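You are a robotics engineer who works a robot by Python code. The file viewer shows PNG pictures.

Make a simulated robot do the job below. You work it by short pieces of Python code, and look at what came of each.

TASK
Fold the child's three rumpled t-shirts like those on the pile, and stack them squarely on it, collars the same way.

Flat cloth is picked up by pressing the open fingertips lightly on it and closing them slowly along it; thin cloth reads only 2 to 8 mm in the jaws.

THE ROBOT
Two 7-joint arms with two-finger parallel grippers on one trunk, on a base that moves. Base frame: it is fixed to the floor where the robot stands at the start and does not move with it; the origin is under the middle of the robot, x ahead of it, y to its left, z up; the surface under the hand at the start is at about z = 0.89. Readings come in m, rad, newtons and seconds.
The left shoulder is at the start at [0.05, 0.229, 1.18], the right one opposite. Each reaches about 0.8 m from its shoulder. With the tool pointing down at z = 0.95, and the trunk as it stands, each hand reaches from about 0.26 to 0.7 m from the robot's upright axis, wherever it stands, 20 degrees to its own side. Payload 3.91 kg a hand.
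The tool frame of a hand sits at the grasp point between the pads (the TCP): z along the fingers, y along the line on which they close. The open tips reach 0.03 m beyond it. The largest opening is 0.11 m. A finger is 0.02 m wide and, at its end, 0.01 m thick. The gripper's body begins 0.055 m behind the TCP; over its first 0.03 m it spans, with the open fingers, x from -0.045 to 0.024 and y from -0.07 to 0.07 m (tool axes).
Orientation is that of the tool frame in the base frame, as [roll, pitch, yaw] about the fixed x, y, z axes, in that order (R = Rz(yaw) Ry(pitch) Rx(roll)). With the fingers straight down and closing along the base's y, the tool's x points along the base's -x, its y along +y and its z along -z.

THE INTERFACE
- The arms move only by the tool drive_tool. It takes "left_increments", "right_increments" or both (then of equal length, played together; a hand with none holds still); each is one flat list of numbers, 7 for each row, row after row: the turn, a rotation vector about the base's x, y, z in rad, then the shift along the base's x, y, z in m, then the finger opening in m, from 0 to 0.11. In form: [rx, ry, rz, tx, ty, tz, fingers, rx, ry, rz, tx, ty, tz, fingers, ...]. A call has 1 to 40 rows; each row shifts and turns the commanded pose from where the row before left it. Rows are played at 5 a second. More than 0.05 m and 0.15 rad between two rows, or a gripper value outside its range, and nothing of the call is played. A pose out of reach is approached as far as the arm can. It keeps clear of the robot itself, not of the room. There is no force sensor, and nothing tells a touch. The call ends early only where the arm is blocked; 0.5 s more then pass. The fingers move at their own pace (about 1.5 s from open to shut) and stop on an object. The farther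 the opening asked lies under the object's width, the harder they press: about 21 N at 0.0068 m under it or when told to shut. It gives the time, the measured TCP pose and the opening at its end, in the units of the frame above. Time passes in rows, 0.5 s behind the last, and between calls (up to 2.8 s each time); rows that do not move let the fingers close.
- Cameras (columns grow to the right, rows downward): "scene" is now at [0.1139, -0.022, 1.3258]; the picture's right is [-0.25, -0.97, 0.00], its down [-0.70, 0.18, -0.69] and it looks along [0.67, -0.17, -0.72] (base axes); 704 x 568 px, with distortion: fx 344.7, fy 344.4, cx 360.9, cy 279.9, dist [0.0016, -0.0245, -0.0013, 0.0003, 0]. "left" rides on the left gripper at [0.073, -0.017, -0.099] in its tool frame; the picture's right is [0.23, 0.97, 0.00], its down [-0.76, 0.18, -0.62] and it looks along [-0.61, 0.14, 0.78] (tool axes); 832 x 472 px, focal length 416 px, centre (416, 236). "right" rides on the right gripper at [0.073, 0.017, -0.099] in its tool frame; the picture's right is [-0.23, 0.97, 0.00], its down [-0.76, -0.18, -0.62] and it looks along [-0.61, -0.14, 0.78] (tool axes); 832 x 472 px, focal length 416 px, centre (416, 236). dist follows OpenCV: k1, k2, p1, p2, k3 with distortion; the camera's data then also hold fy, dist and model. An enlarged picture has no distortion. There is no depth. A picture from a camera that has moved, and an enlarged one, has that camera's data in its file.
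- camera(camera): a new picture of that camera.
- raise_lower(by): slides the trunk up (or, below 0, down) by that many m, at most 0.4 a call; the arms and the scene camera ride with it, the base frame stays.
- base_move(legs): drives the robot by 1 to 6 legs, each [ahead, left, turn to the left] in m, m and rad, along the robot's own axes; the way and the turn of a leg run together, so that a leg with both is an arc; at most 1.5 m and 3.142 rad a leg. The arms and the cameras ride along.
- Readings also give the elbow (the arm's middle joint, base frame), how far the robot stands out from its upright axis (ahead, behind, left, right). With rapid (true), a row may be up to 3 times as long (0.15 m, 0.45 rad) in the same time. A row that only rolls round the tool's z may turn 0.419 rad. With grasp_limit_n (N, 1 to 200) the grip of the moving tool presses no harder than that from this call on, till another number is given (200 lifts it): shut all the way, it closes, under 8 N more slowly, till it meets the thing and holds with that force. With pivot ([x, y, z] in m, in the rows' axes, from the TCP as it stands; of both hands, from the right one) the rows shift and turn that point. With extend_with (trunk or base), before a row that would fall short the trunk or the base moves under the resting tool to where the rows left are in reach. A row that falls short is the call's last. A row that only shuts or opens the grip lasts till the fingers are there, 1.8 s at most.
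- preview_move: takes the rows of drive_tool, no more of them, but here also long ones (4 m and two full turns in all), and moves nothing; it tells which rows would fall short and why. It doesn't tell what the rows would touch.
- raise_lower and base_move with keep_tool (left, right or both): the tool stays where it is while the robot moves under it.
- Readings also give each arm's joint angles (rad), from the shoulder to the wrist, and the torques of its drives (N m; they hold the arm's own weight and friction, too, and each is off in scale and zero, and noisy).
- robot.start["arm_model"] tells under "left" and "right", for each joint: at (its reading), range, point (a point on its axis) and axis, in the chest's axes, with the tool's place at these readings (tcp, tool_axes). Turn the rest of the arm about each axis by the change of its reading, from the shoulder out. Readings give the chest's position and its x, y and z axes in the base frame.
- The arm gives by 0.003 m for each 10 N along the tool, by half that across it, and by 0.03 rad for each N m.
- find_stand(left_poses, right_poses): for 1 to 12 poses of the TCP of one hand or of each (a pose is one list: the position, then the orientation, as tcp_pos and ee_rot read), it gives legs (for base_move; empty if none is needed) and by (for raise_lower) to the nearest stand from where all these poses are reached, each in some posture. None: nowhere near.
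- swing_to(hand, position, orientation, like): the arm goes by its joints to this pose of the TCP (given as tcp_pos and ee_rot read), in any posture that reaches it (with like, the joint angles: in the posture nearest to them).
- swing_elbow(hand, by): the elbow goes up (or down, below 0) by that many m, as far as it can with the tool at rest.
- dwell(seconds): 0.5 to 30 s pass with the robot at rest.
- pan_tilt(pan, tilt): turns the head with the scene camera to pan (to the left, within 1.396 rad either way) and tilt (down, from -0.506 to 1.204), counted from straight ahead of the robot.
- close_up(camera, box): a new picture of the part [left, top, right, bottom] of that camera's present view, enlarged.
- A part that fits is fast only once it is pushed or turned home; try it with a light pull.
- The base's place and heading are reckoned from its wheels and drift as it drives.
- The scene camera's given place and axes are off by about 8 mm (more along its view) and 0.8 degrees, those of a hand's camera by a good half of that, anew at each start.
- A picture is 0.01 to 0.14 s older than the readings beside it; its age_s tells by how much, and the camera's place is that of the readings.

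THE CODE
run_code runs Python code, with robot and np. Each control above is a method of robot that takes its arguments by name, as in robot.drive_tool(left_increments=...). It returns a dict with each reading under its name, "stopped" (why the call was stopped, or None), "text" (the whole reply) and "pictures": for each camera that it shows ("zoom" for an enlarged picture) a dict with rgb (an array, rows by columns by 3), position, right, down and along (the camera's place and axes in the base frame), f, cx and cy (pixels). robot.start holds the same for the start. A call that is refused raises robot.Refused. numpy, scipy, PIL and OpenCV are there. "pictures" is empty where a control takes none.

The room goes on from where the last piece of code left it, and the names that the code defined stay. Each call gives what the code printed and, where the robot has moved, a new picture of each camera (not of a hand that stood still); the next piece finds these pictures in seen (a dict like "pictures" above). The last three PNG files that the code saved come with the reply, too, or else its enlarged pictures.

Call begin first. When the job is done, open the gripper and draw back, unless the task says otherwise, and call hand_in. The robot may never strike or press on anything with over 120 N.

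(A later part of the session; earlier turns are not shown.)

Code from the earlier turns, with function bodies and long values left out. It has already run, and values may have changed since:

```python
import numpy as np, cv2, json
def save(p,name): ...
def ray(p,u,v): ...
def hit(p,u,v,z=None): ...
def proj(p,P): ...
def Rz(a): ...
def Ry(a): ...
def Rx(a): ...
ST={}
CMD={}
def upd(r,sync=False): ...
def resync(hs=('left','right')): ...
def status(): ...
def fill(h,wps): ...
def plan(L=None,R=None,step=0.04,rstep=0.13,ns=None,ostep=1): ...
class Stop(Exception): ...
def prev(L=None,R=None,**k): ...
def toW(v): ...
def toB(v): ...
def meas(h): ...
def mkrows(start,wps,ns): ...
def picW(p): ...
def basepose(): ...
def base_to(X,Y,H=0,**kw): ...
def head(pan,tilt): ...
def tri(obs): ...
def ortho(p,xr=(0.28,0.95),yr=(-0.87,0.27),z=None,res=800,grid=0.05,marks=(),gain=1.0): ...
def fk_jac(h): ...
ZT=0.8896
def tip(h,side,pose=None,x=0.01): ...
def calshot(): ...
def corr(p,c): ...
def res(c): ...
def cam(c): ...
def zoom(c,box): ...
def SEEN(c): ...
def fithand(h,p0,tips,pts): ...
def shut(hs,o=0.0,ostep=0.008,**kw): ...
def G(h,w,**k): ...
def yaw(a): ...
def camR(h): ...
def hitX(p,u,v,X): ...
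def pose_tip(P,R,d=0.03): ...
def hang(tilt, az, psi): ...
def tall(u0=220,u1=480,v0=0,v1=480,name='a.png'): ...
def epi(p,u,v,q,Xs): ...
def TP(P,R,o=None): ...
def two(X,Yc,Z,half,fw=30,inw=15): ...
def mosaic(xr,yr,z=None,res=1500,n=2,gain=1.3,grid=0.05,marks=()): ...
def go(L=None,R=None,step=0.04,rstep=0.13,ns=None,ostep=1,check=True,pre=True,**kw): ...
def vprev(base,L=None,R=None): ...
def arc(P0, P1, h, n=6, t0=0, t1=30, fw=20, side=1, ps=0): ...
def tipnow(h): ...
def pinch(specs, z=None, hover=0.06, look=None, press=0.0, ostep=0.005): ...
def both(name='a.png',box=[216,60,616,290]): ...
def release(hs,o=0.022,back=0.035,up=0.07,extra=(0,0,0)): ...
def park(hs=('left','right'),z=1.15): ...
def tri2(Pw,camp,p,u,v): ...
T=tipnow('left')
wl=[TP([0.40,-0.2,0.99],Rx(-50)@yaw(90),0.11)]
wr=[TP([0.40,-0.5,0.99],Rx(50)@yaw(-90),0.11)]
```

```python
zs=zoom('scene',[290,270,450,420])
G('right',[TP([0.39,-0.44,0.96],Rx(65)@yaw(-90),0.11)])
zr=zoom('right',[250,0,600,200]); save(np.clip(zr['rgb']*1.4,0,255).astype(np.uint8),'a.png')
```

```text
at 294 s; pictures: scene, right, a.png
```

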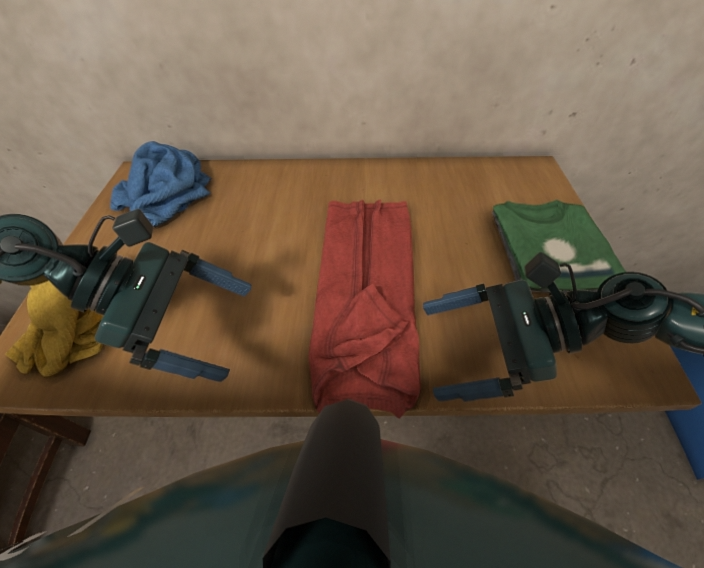

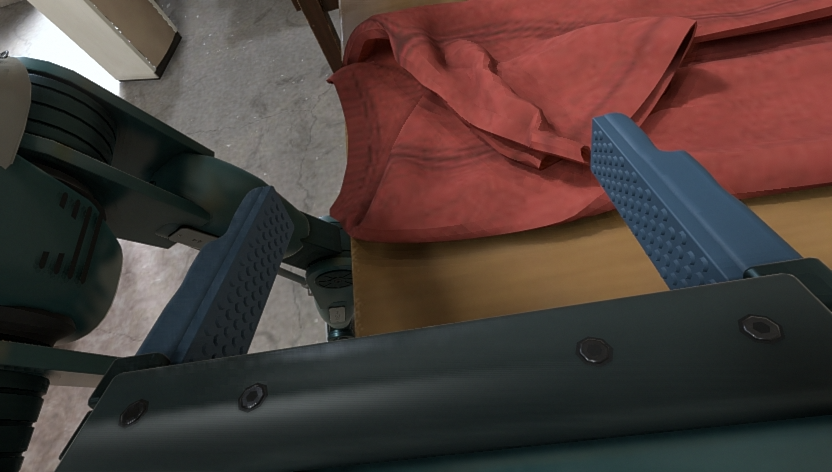

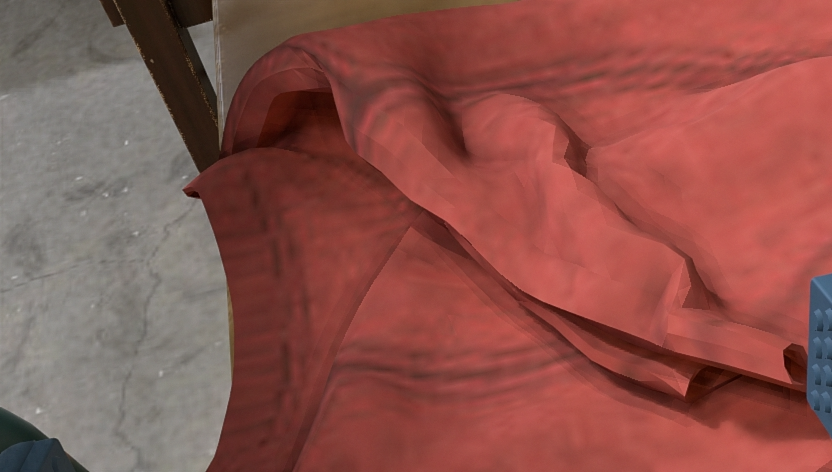

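```python
print(tri([(zs,198,386),(zr,325,72)]),tri([(zs,240,358),(zr,362,112)]),tri([(zs,256,384),(zr,357,152)]),tri([(zs,301,365),(zr,411,228)]),tri([(zs,467,564),(SEEN('right'),330,214)]),tri([(zs,364,53),(SEEN('right'),695,21)]))
print(hit(zr,185,190,z=ZT+0.005))
```

```text
(array([ 0.3742, -0.308 ,  0.9242]), [0.0001, 0.0001]) (array([ 0.3832, -0.3232,  0.924 ]), [0.0017, 0.0017]) (array([ 0.3785, -0.3281,  0.9162]), [0.0, 0.0]) (array([ 0.389 , -0.3447,  0.9062]), [0.0015, 0.0015]) (array([ 0.3246, -0.4021,  0.8911]), [0.0016, 0.0016]) (array([ 0.5138, -0.3686,  0.9361]), [0.001, 0.001])
[ 0.3262 -0.3011  0.8946]
at 294 s; pictures: none, as the robot has not moved
```

```python
Rv=yaw(30)
G('left',[TP([0.39,-0.25,1.0],Rv,0.0),TP([0.387,-0.316,0.96],Rv,0.0),TP([0.387,-0.316,0.926],Rv),TP([0.369,-0.318,ZT+0.006],Rv),TP([0.369,-0.318,ZT+0.006],Rv),TP([0.369,-0.318,0.96],Rv)],ns=[0,4,4,8,3,5])
G('left',[TP([0.505,-0.364,0.97],Rv),TP([0.512,-0.366,0.935],Rv),TP([0.52,-0.37,ZT+0.008],Rv),TP([0.52,-0.37,ZT+0.008],Rv),TP([0.52,-0.37,0.97],Rv),TP([0.48,-0.2,1.02],Rv)],ns=[0,3,7,3,5,0])
zs=zoom('scene',[290,270,450,420]); save(zs,'a.png'); save(cam('right'),'b.png')
```

```text
at 307 s; pictures: scene, left, a.png, b.png
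```

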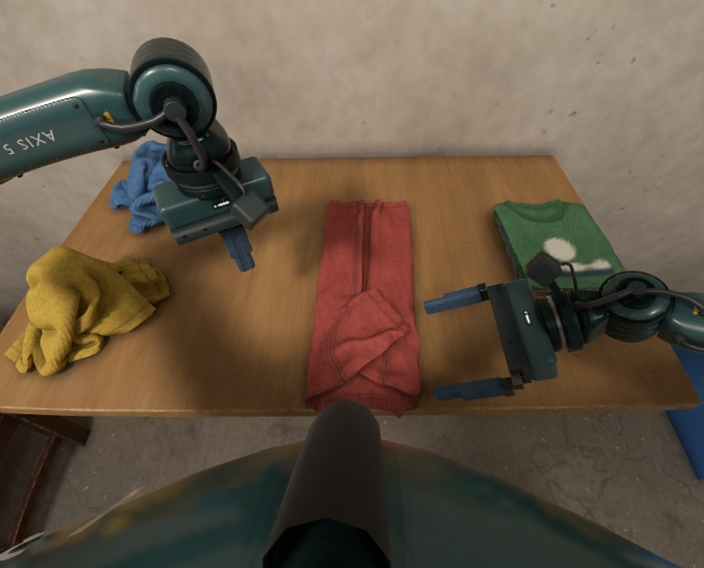

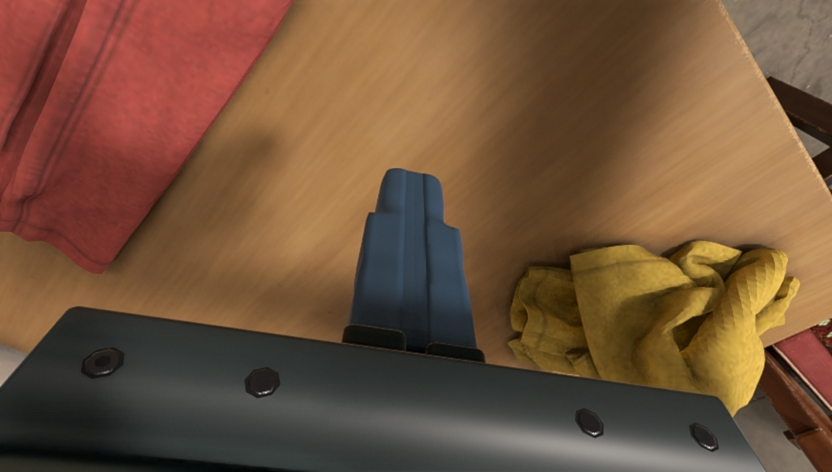

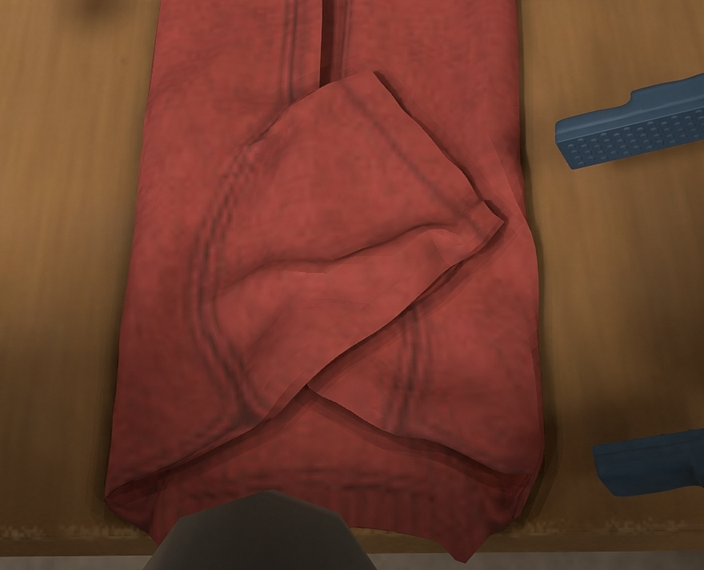

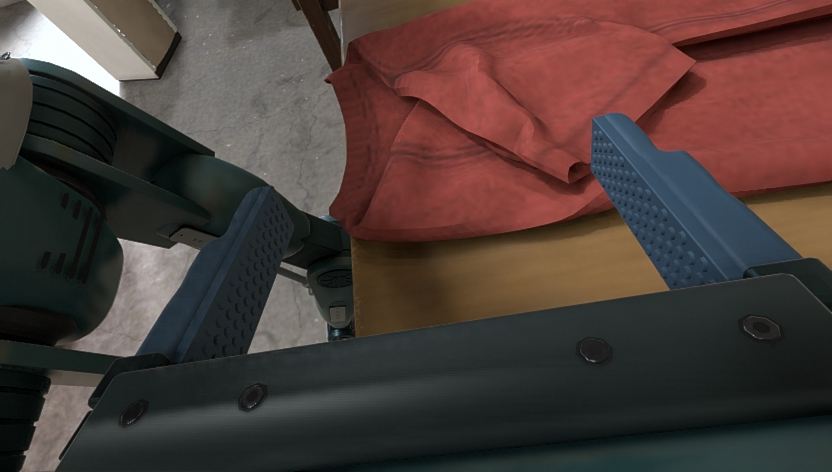

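```python
def pat(h,pts,R,z0,hov=0.045,o=0.0):
    w=[];ns=[]
    for P in pts:
        z=P[2] if len(P)>2 else z0
        w+=[TP([P[0],P[1],z+hov],R,o),TP([P[0],P[1],z+0.015],R),TP([P[0],P[1],z],R),TP([P[0],P[1],z],R),TP([P[0],P[1],z+hov],R)]; ns+=[0,2,3,2,2]
    G(h,w,ns=ns)
G('right',[TP([0.42,-0.55,1.05],hang(20,60,-60),0.045)])
pat('left',[(0.415,-0.33),(0.43,-0.365),(0.445,-0.395)],yaw(30),ZT+0.009)
G('left',[TP([0.45,-0.17,1.05],hang(20,-60,60),0.045)])
base_to(0.125,-0.357,0)
def two(X,Yc,Z,half,fw=30,inw=15,o=None):
    return TP([X,Yc+half,Z],Ry(-fw)@Rx(-inw)@yaw(90),o),TP([X,Yc-half,Z],Ry(-fw)@Rx(inw)@yaw(-90),o)
def go2(pts,**k):
    W=[two(*p) for p in pts]; return go(L=[w[0] for w in W],R=[w[1] for w in W],**k)
def prev2(pts):
    W=[two(*p) for p in pts]; return prev(L=[w[0] for w in W],R=[w[1] for w in W])
for half,inw in [(0.055,20),(0.05,25),(0.06,15)]:
    print(half,inw,prev2([(0.7,-0.361,1.0,0.1,0,inw),(0.76,-0.361,0.95,half,0,inw),(0.76,-0.361,0.893,half,0,inw),(0.55,-0.361,1.08,half,15,inw)]))
save(mosaic((0.6,0.82),(-0.5,-0.22),z=ZT+0.008,res=2500,n=1),'b.png')
```

```text
base [ 0.1214 -0.36   -0.1415] None
0.055 20 every row is in reach
0.05 25 every row is in reach
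0.06 15 every row is in reach
at 320 s; pictures: scene, right, left, b.png
```

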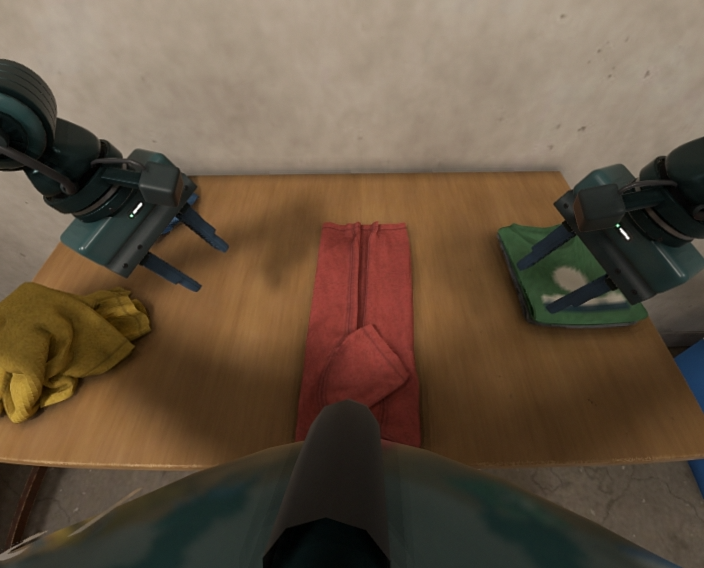

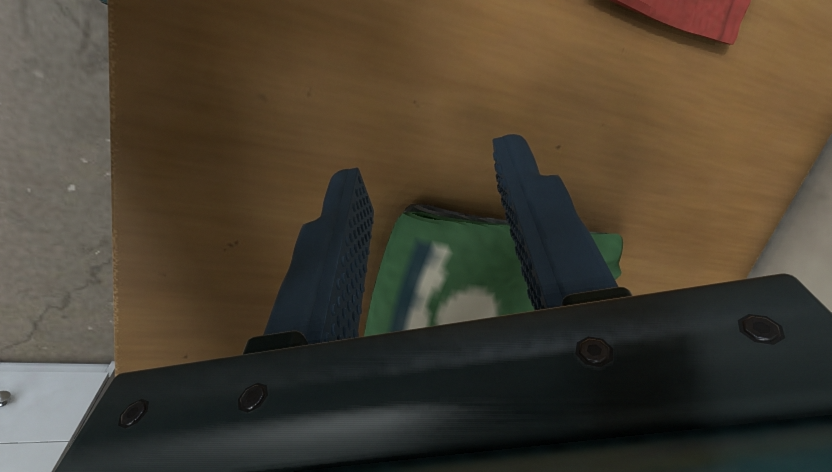

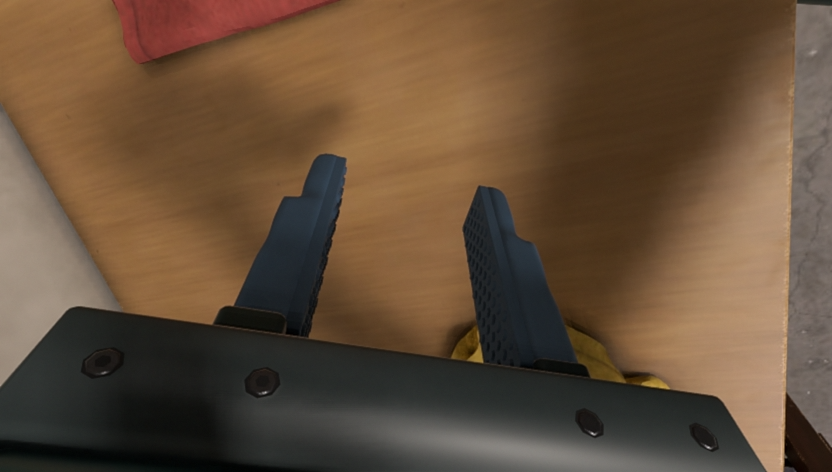

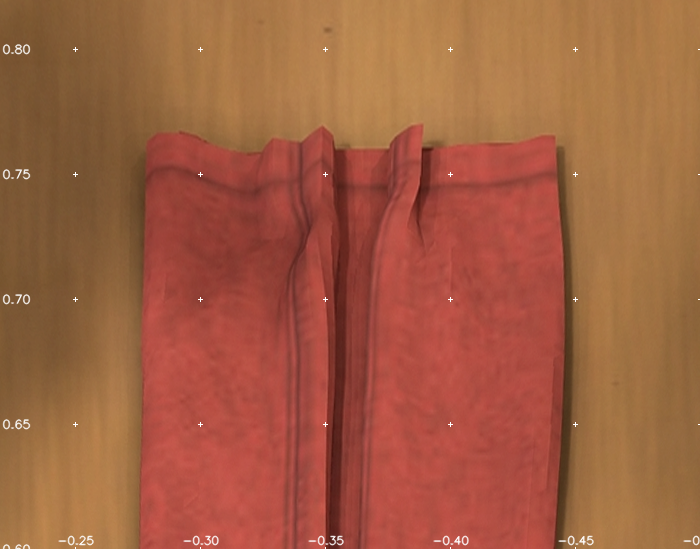

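```python
go2([(0.7,-0.361,1.0,0.1,0,20,0.045),(0.7575,-0.361,0.95,0.075,0,20),(0.7575,-0.361,0.95,0.056,0,20)],step=[0.04,0.03,0.006]); status()
```

```text
left p [ 0.7576 -0.2923  0.9774] err [ 0.0001  0.0024 -0.0008] rerr 0.006 open 0.0454 q [ 1.36  0.13 -1.33  0.61 -1.54  1.37 -1.15] elb [ 0.47 -0.16  1.18]
right p [ 0.7574 -0.4268  0.9765] err [-0.0001  0.0004 -0.0017] rerr 0.006 open 0.0453 q [ 1.41  0.11 -1.5   0.56 -1.37  1.32 -1.18] elb [ 0.42 -0.65  1.19]
t 324.2 base [0.0851, -0.3705, -0.103] chest [0.0895, -0.3696, 1.2378]
at 324 s; pictures: scene, right, left
```

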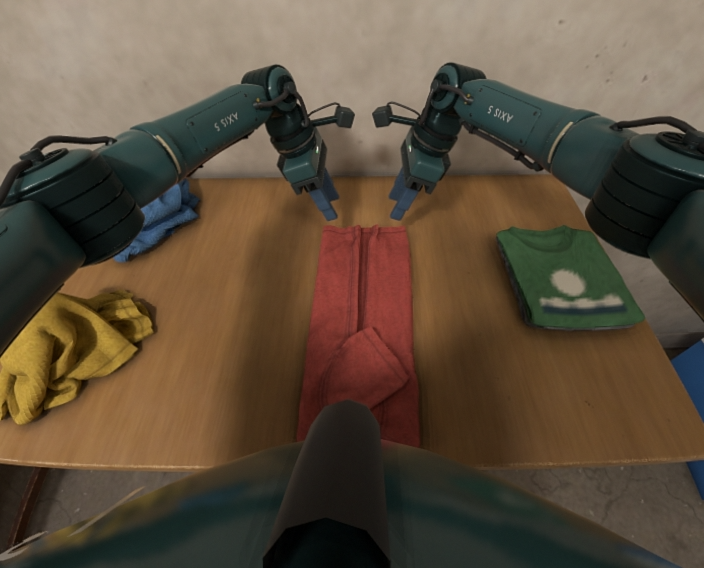

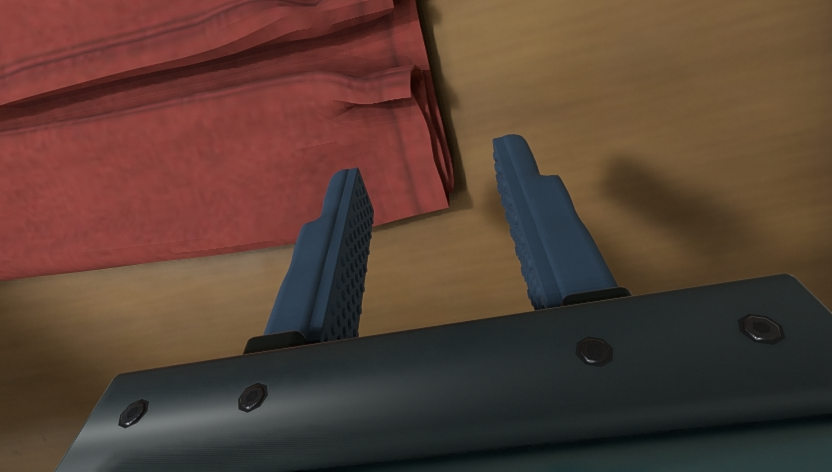

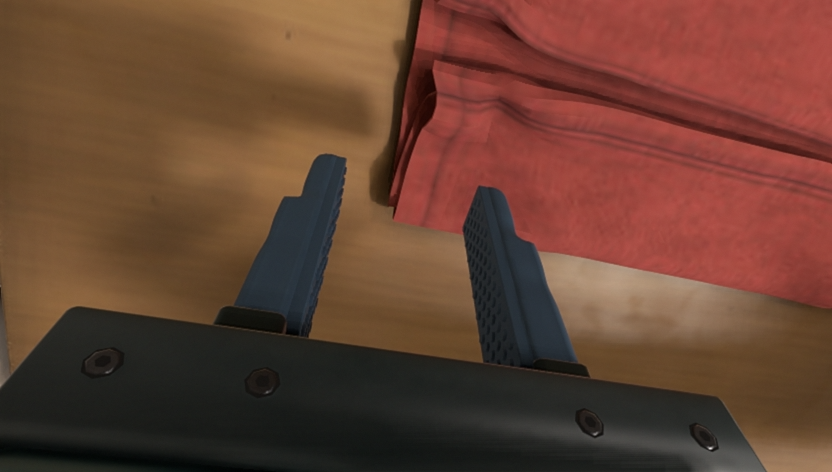

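```python
def pinch(specs,z=None,hover=0.06,look=None,press=0.0,ostep=0.005):
    A={};B={};C={}
    for h,(P,u,R,o) in specs.items():
        zz=(ZT if z is None else z)+0.01*abs(R[2,0])+0.0005-press
        u=np.array([u[0],u[1],0.]); P=np.array([P[0],P[1],zz])
        c0=P+u*o/2+[0,0,abs(R[2,1])*o/2]; c1=P+u*0.003
        A[h]=[TP(c0+[0,0,hover],R,o)]; B[h]=[TP(c0+[0,0,0.015],R),TP(c0,R)]; C[h]=[TP(c1,R,0.004),TP(c1,R,0.0),TP(c1,R,0.0)]
    go(L=A.get('left'),R=A.get('right'))
    go(L=B.get('left'),R=B.get('right'),step=[0.02,0.005])
    if look: look()
    go(L=C.get('left'),R=C.get('right'),ostep=ostep,ns=[0,1,1])
    print('pinch',{h:(ST[h+'_opening'],(meas(h)[0]-CMD[h][0]).round(4)) for h in specs})
def RL(fw,inw): return Ry(-fw)@Rx(-inw)@yaw(90)
def RR(fw,inw): return Ry(-fw)@Rx(inw)@yaw(-90)
print(prev2([(0.7575,-0.361,0.895,0.056,-6,20)]))
pinch({'left':((0.733,-0.361+0.055),(1,0),RL(-6,20),0.045),'right':((0.733,-0.361-0.055),(1,0),RR(-6,20),0.045)},hover=0.04,look=both)
go2([(0.733,-0.361,0.925,0.055,-3,20)],step=0.01); both('b.png',[166,0,666,280])
```

```text
left hand would fall short: row 1 (row 1: the arm is stretched; short by 0.021 m and 0.035 rad; the last pose is in reach with the trunk moved by -0.1 m; with extend_with the robot looks for a place from which the rows are in reach)
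right hand would fall short: row 1 (row 1: the arm is stretched; short by 0.027 m and 0.052 rad; the last pose is in reach with the trunk moved by -0.15 m; with extend_with the robot looks for a place from which the rows are in reach)
PREVIEW right hand would fall short: row 1 (row 1: the arm is stretched; short by 0.004 m and 0.017 rad; the last pose is in reach with the trunk moved by -0.05 m; with extend_with the robot looks for a place from which the rows are in reach)
Traceback (most recent call last):
  File "code62", line 17, in <module>
    pinch({'left':((0.733,-0.361+0.055),(1,0),RL(-6,20),0.045),'right':((0.733,-0.361-0.055),(1,0),RR(-6,20),0.045)},hover=0.04,look=both)
    ~~~~~^^^^^^^^^^^^^^^^^^^^^^^^^^^^^^^^^^^^^^^^^^^^^^^^^^^^^^^^^^^^^^^^^^^^^^^^^^^^^^^^^^^^^^^^^^^^^^^^^^^^^^^^^^^^^^^^^^^^^^^^^^^^^^^^^
  File "code62", line 9, in pinch
    go(L=A.get('left'),R=A.get('right'))
    ~~^^^^^^^^^^^^^^^^^^^^^^^^^^^^^^^^^^
  File "code38", line 12, in go
    raise Stop('preview')
Stop: preview
at 324 s; pictures: scene
```

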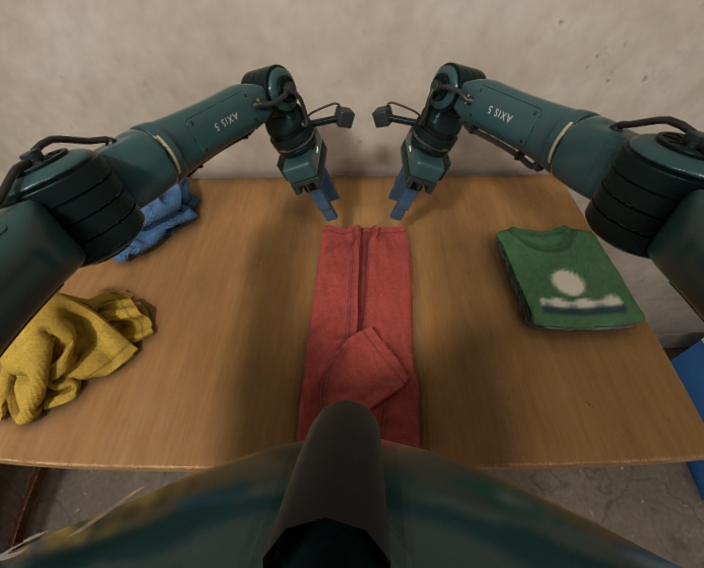

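```python
base_to(0.158,-0.36,0,keep_tool='both')
upd(robot.raise_lower(by=1.2-ST['chest position'][2],keep_tool='both'),True)
print(prev2([(0.7575,-0.361,0.895,0.056,-6,20)]))
pinch({'left':((0.733,-0.361+0.055),(1,0),RL(-6,20),0.045),'right':((0.733,-0.361-0.055),(1,0),RR(-6,20),0.045)},hover=0.04,look=both)
go2([(0.733,-0.361,0.925,0.055,-3,20)],step=0.01); both('b.png',[166,0,666,280])
```

```text
base [ 0.1598 -0.3576 -0.3706] None
every row is in reach
pinch {'left': (0.0044, array([-0.0021,  0.0003,  0.0039])), 'right': (0.0064, array([0.0007, 0.0008, 0.0016]))}
at 339 s; pictures: scene, right, left, a.png, b.png
```

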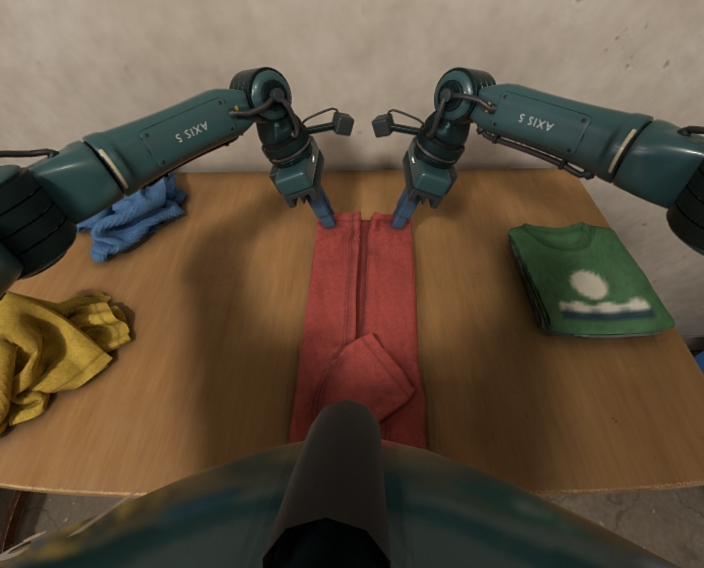

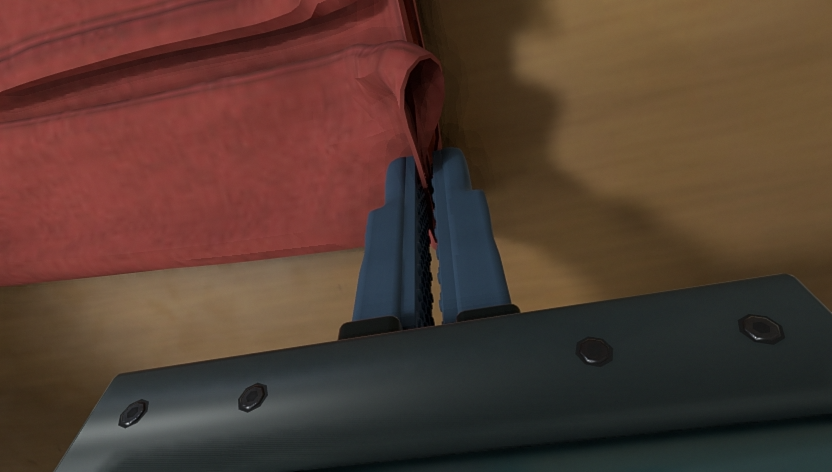

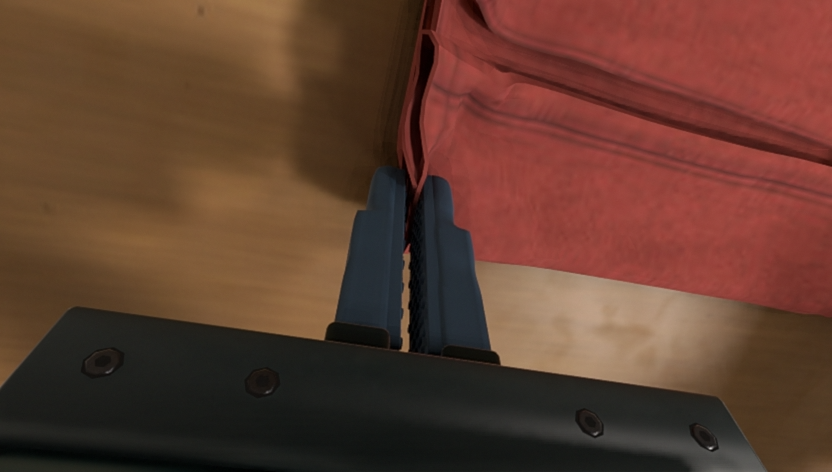

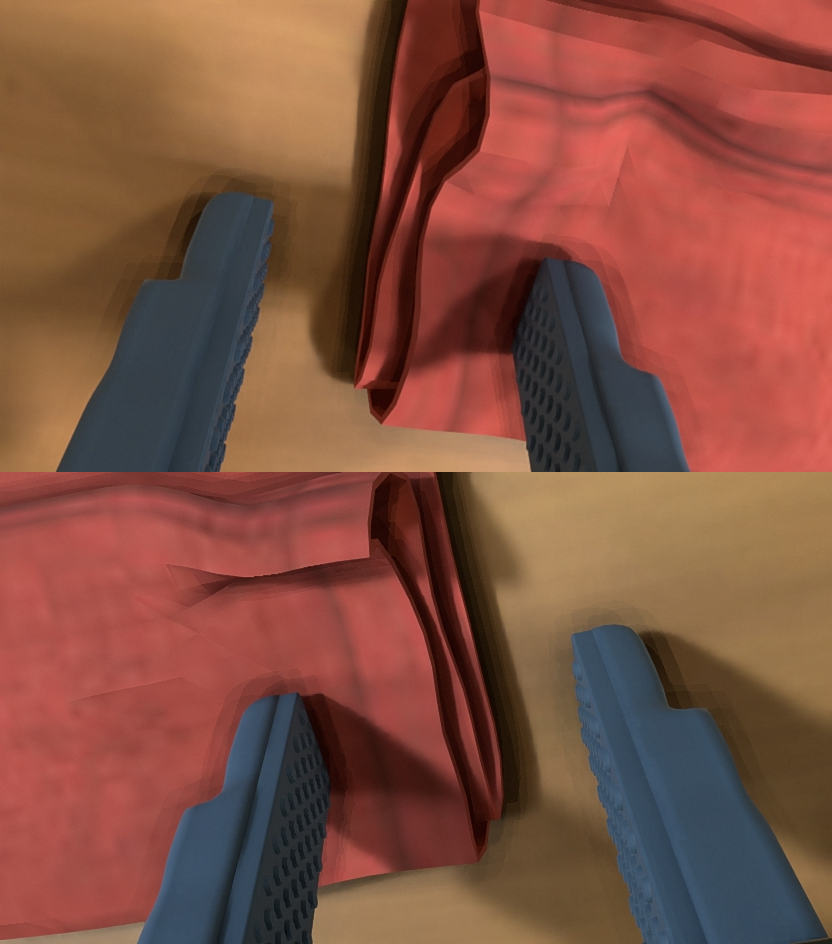

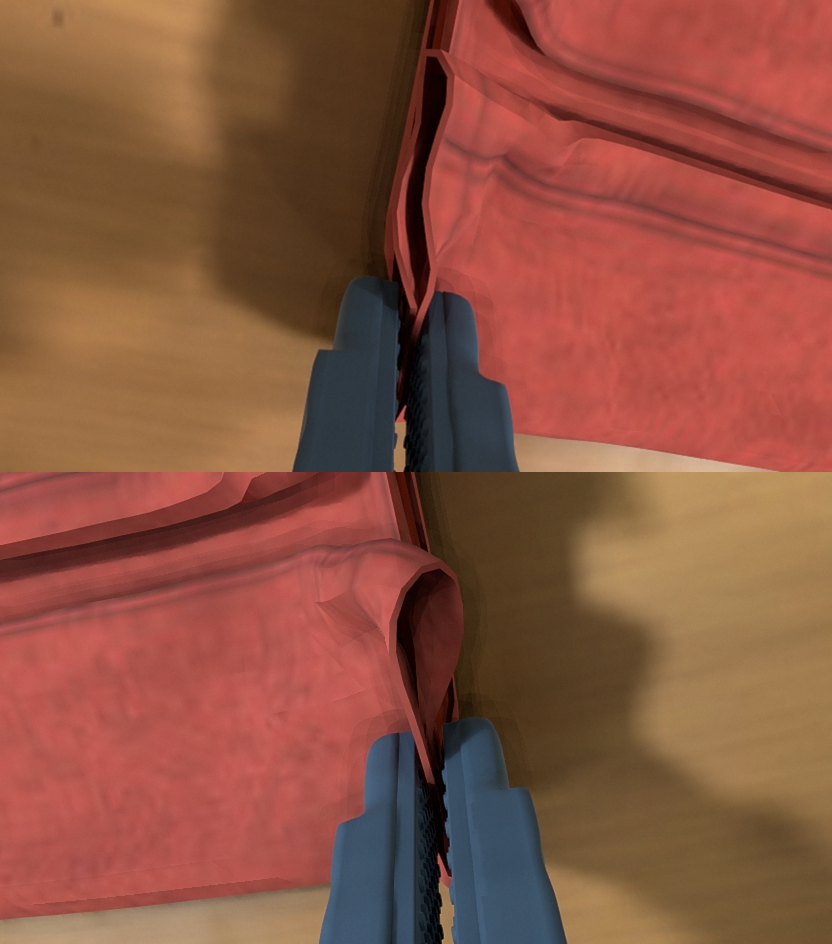

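```python
go2([(0.70,-0.36,0.975,0.055,0,20),(0.63,-0.359,1.025,0.055,5,20),(0.55,-0.358,1.04,0.055,10,20)],step=0.02)
save(cam('scene'),'a.png')
base_to(0.0,-0.356,0,keep_tool='both')
print(prev2([(0.47,-0.356,1.02,0.055,20,20),(0.40,-0.355,0.975,0.055,35,20),(0.365,-0.354,0.92,0.055,45,20),(0.33,-0.354,0.95,0.055,45,20)]))
go2([(0.47,-0.356,1.02,0.055,20,20),(0.41,-0.355,0.98,0.055,30,20)],step=0.02); head(0,0.9)
```

```text
base [ 0.0003 -0.3559 -0.2561] None
left hand would fall short: row 3, 4 (row 3: joint 4, 5 at its end (1 is at the shoulder); short by 0.022 m and 0.052 rad; the last pose is in reach with the trunk moved by 0.05 m; with extend_with the robot looks for a place from which the rows are in reach)
right hand would fall short: row 3, 4 (row 3: joint 5 at its end (1 is at the shoulder); short by 0.019 m and 0.052 rad; the last pose is in reach with the trunk moved by 0.05 m; with extend_with the robot looks for a place from which the rows are in reach)
at 350 s; pictures: scene, right, left, a.png
```

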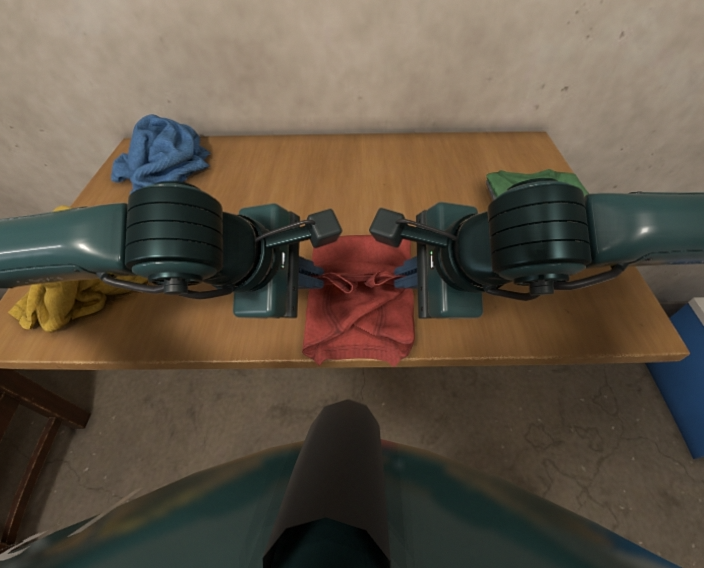

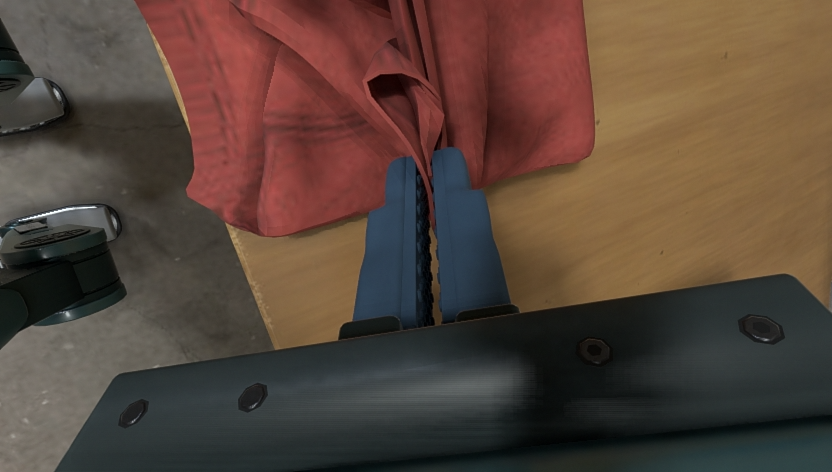

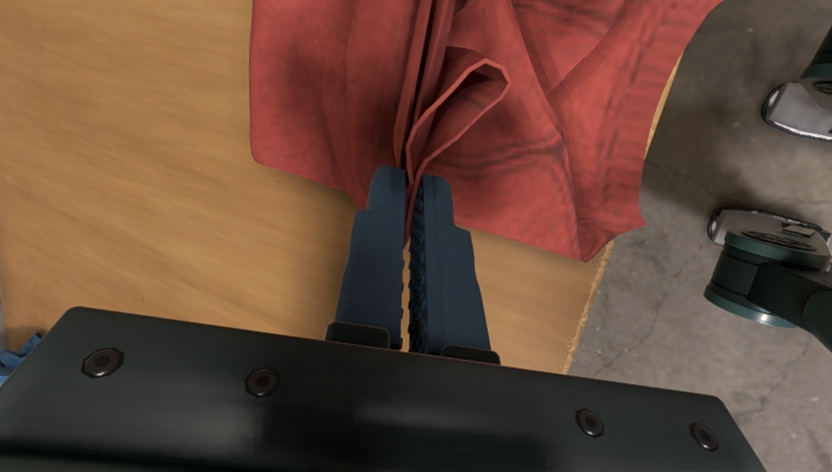

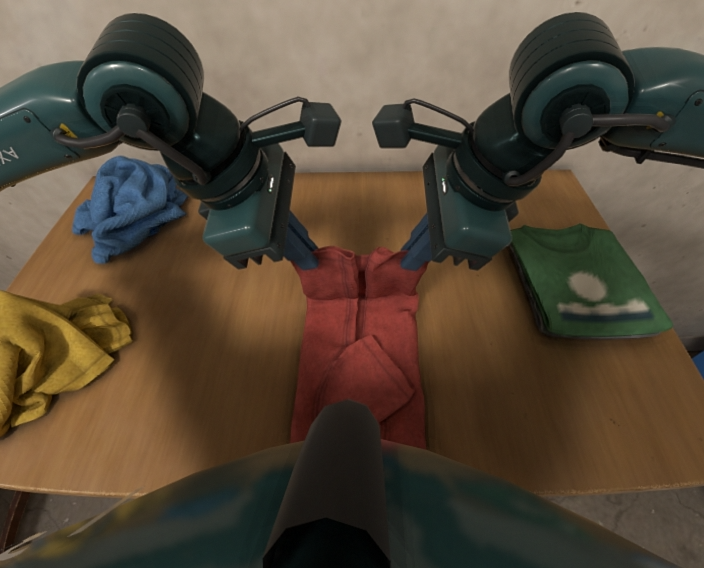

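```python
base_to(-0.08,-0.356,0,keep_tool='both')
print(prev2([(0.38,-0.355,0.95,0.055,40,20),(0.365,-0.354,0.92,0.055,50,20),(0.33,-0.354,0.95,0.055,50,20)]))
go2([(0.385,-0.355,0.955,0.055,40,20),(0.368,-0.354,0.925,0.055,50,20)],step=0.01); head(0,0.8)
pr=cam('right'); pl=cam('left'); save(zoom('scene',[270,220,450,370]),'a.png')
```

```text
base [-0.0767 -0.356  -0.5998] None
left hand would fall short: row 2, 3 (row 2: joint 5 at its end (1 is at the shoulder); short by 0.013 m and 0.052 rad; another posture of the arm reaches the last pose; with extend_with the robot looks for a place from which the rows are in reach)
right hand would fall short: row 2, 3 (row 2: joint 5 at its end (1 is at the shoulder); short by 0.013 m and 0.052 rad; another posture of the arm reaches the last pose; with extend_with the robot looks for a place from which the rows are in reach)
PREVIEW left hand would fall short: row 8 (row 8: joint 5 at its end (1 is at the shoulder); short by 0.009 m and 0.035 rad; another posture of the arm reaches the last pose; with extend_with the robot looks for a place from which the rows are in reach)
right hand would fall short: row 8 (row 8: joint 5 at its end (1 is at the shoulder); short by 0.01 m and 0.052 rad; another posture of the arm reaches the last pose; with extend_with the robot looks for a place from which the rows are in reach)
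Traceback (most recent call last):
  File "code65", line 4, in <module>
    go2([(0.385,-0.355,0.955,0.055,40,20),(0.368,-0.354,0.925,0.055,50,20)],step=0.01); head(0,0.8)
    ~~~^^^^^^^^^^^^^^^^^^^^^^^^^^^^^^^^^^^^^^^^^^^^^^^^^^^^^^^^^^^^^^^^^^^^^^^^^^^^^^^
  File "code60", line 15, in go2
    W=[two(*p) for p in pts]; return go(L=[w[0] for w in W],R=[w[1] for w in W],**k)
                                     ~~^^^^^^^^^^^^^^^^^^^^^^^^^^^^^^^^^^^^^^^^^^^^^
  File "code38", line 12, in go
    raise Stop('preview')
Stop: preview
at 355 s; pictures: scene
```

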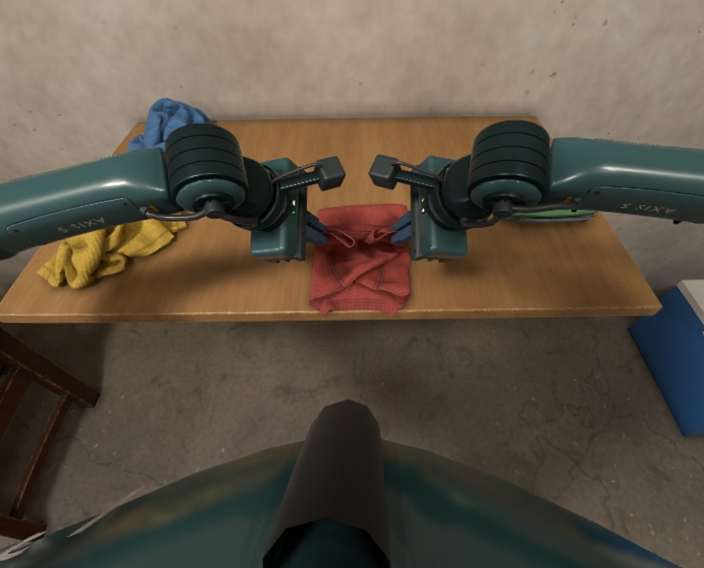

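```python
upd(robot.raise_lower(by=1.26-ST['chest position'][2],keep_tool='both'),True); status()
for f in (50,45,40): print(f,prev2([(0.38,-0.355,0.95,0.055,38,20),(0.365,-0.354,0.915,0.055,f,20),(0.33,-0.354,0.95,0.055,f,20)]))
go2([(0.385,-0.355,0.955,0.055,38,20),(0.368,-0.354,0.927,0.055,40,20)],step=0.01); head(0,0.8)
pr=cam('right'); pl=cam('left'); save(zoom('scene',[270,250,450,390]),'a.png')
```

```text
left p [ 0.3965 -0.2905  1.0018] err [0. 0. 0.] rerr 0.000 open 0.0044 q [ 1.18  0.71 -1.47  2.   -2.31  1.08 -0.27] elb [0.21 0.04 1.17]
right p [ 0.3954 -0.4197  1.0045] err [0. 0. 0.] rerr 0.000 open 0.0038 q [ 1.36  0.68 -1.66  1.99 -2.28  0.99 -0.17] elb [ 0.14 -0.79  1.21]
t 356.2 base [-0.1118, -0.3465, -0.111] chest [-0.1154, -0.3464, 1.2599]
50 left hand would fall short: row 2, 3 (row 2: joint 5 at its end (1 is at the shoulder); short by 0.028 m and 0.14 rad; another posture of the arm reaches the last pose; with extend_with the robot looks for a place from which the rows are in reach)
right hand would fall short: row 2, 3 (row 2: joint 5 at its end (1 is at the shoulder); short by 0.027 m and 0.122 rad; another posture of the arm reaches the last pose; with extend_with the robot looks for a place from which the rows are in reach)
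45 left hand would fall short: row 2 (row 2: joint 5 at its end (1 is at the shoulder); short by 0.018 m and 0.052 rad; another posture of the arm reaches the last pose; with extend_with the robot looks for a place from which the rows are in reach)
right hand would fall short: row 2 (row 2: joint 5 at its end (1 is at the shoulder); short by 0.018 m and 0.052 rad; another posture of the arm reaches the last pose; with extend_with the robot looks for a place from which the rows are in reach)
40 every row is in reach
at 359 s; pictures: scene, right, left, a.png
```

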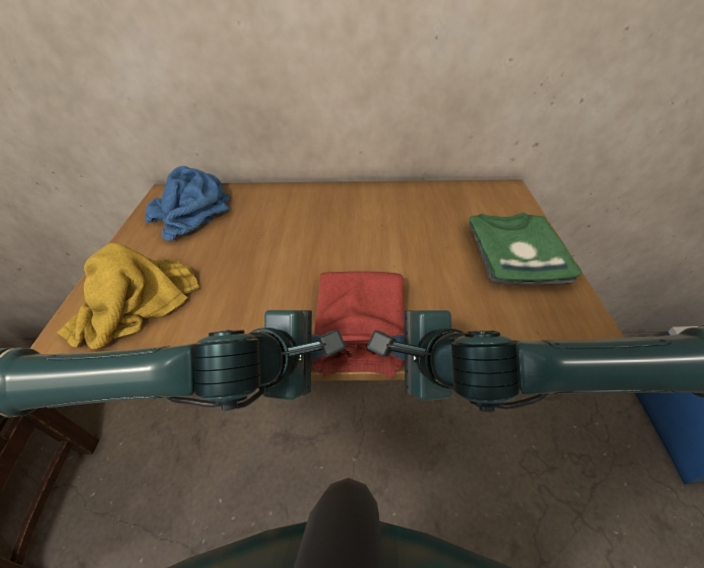

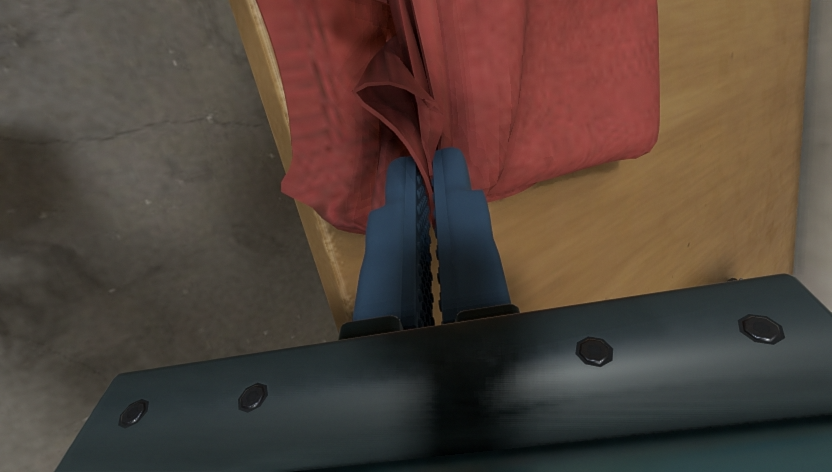

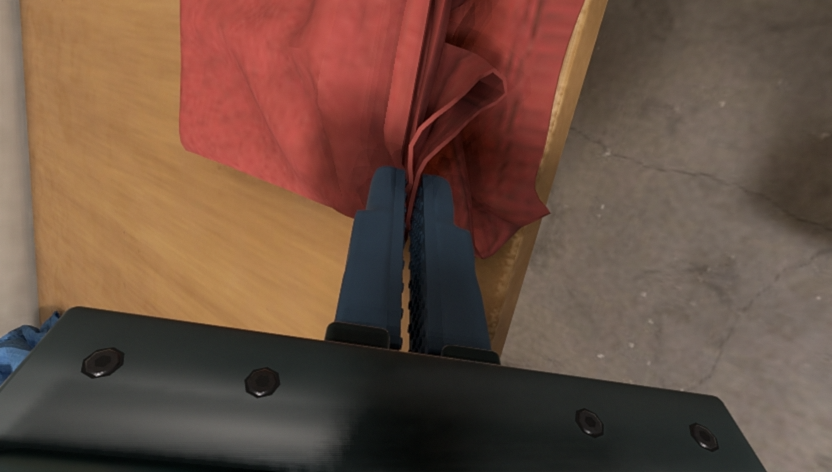

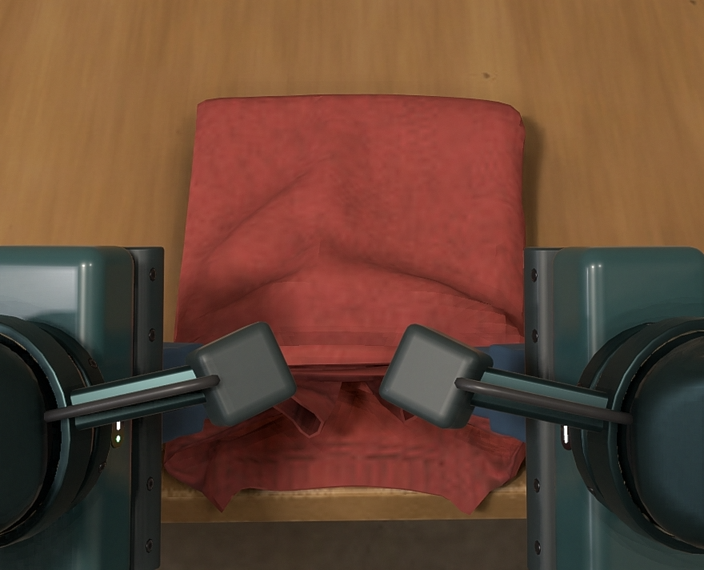

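```python
print('fold',hit(pl,181,148,z=ZT+0.012),hit(pl,181,5,z=ZT+0.012),hit(pr,657,148,z=ZT+0.012),hit(pr,656,5,z=ZT+0.012))
print('peak',hit(pl,549,212,z=ZT+0.003),hit(pr,281,190,z=ZT+0.003),'sh',hit(pl,485,256,z=ZT+0.005),hit(pr,340,230,z=ZT+0.005),'edge',hit(pl,500,330),hit(pr,335,310))
```

```text
fold [ 0.5725 -0.2696  0.9016] [ 0.5804 -0.3571  0.9016] [ 0.5759 -0.4469  0.9016] [ 0.581  -0.3585  0.9016]
peak [ 0.3276 -0.3035  0.8926] [ 0.3254 -0.4019  0.8926] sh [ 0.3464 -0.2785  0.8946] [ 0.3421 -0.4231  0.8946] edge [ 0.3328 -0.2487  0.8896] [ 0.3324 -0.4557  0.8896]
at 359 s; pictures: none, as the robot has not moved
```

```python
go2([(0.358,-0.354,0.915,0.055,40,20),(0.359,-0.354,0.908,0.055,40,20)],step=0.006)
go2([(0.359,-0.354,0.913,0.055,40,20,0.02),(0.359,-0.354,0.913,0.055,40,20),(0.33,-0.354,0.913,0.055,38,20),(0.32,-0.354,0.95,0.06,30,20),(0.36,-0.354,1.02,0.16,15,20)],ns=[3,1,6,3,4])
park(); base_to(0.02,-0.355,0); head(0,0.9)
save(mosaic((0.30,0.6),(-0.5,-0.21),z=ZT+0.015,res=2500,n=1),'b.png')
```

```text
base [ 0.0171 -0.3564 -0.0842] None
at 371 s; pictures: scene, right, left, b.png
```

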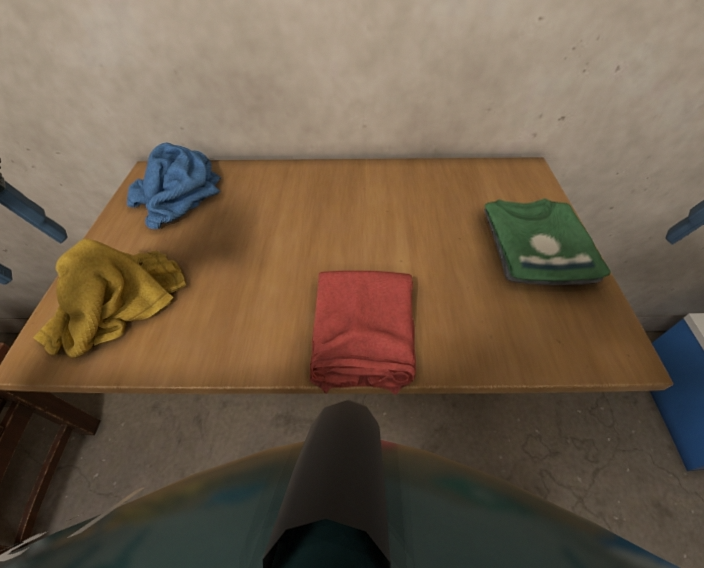

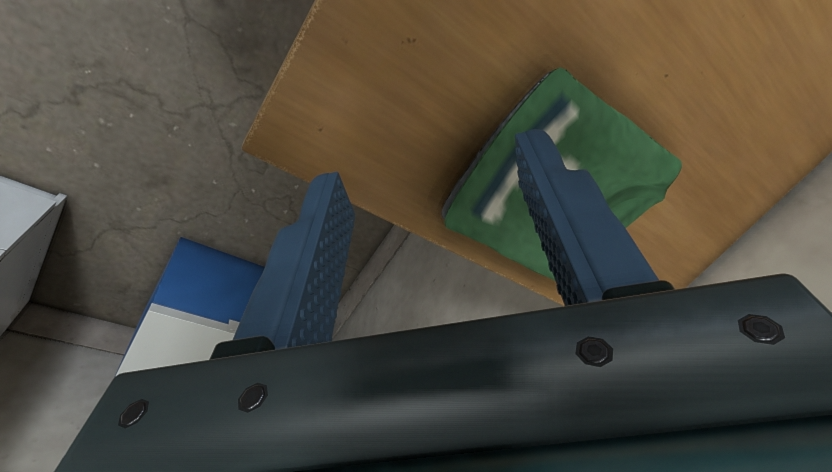

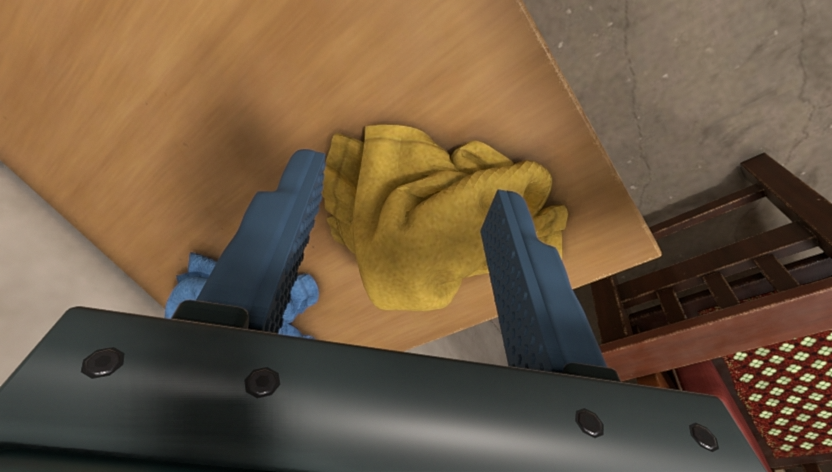

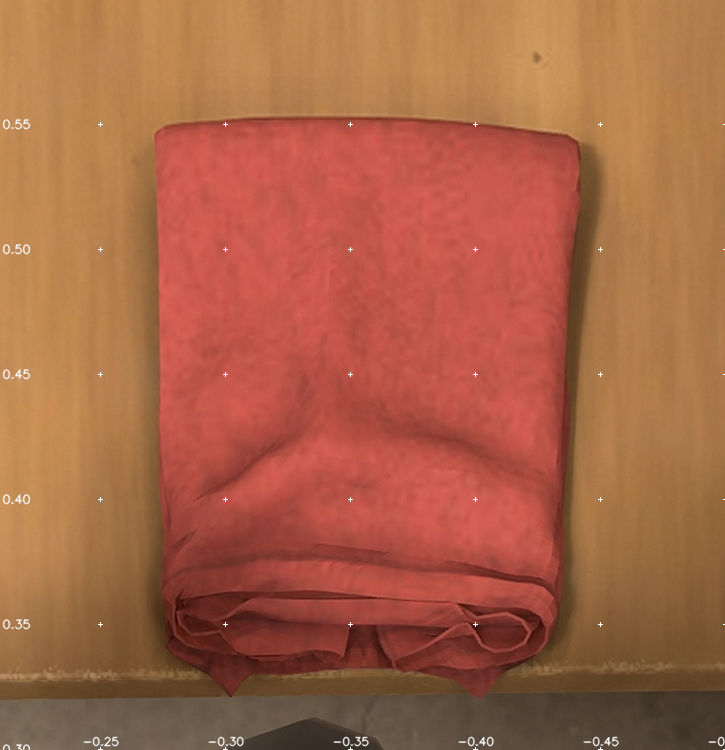

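```python
def pat(h,pts,R,z0,hov=0.04,o=0.0,slide=(0,0)):
    w=[];ns=[]; sx,sy=slide
    for P in pts:
        z=P[2] if len(P)>2 else z0
        w+=[TP([P[0]-sx,P[1]-sy,z+hov],R,o),TP([P[0]-sx*0.7,P[1]-sy*0.7,z+0.018],R),TP([P[0],P[1],z],R),TP([P[0],P[1],z],R),TP([P[0],P[1],z+hov],R)]; ns+=[0,2,4,1,2]
    G(h,w,ns=ns)
G('left',[TP([0.40,-0.25,1.0],yaw(0),0.075)])
pat('left',[(0.352,-0.354)],yaw(0),ZT+0.011,o=0.11,slide=(-0.014,0))
G('left',[(None,None,0.04),(None,None,0.04)],ns=[2,3])
pat('left',[(0.352,-0.354)],yaw(0),ZT+0.011,o=0.04,slide=(-0.014,0))
pat('left',[(0.40,-0.354),(0.45,-0.354)],yaw(0),ZT+0.015,o=0.04)
G('left',[(None,None,0.11),(None,None,0.11)],ns=[2,3])
pat('left',[(0.40,-0.354),(0.47,-0.355),(0.53,-0.357)],yaw(0),ZT+0.012,o=0.11)
G('left',[TP([0.42,-0.2,1.02],yaw(20),0.06)]); park(['left'])
G('right',[TP([0.42,-0.56,1.03],hang(30,70,-60),0.11),TP([0.42,-0.49,0.945],Rx(72)@yaw(-90),0.11)])
save(mosaic((0.30,0.6),(-0.5,-0.21),z=ZT+0.015,res=2500,n=1),'b.png')
```

```text
at 401 s; pictures: scene, right, left, b.png
```

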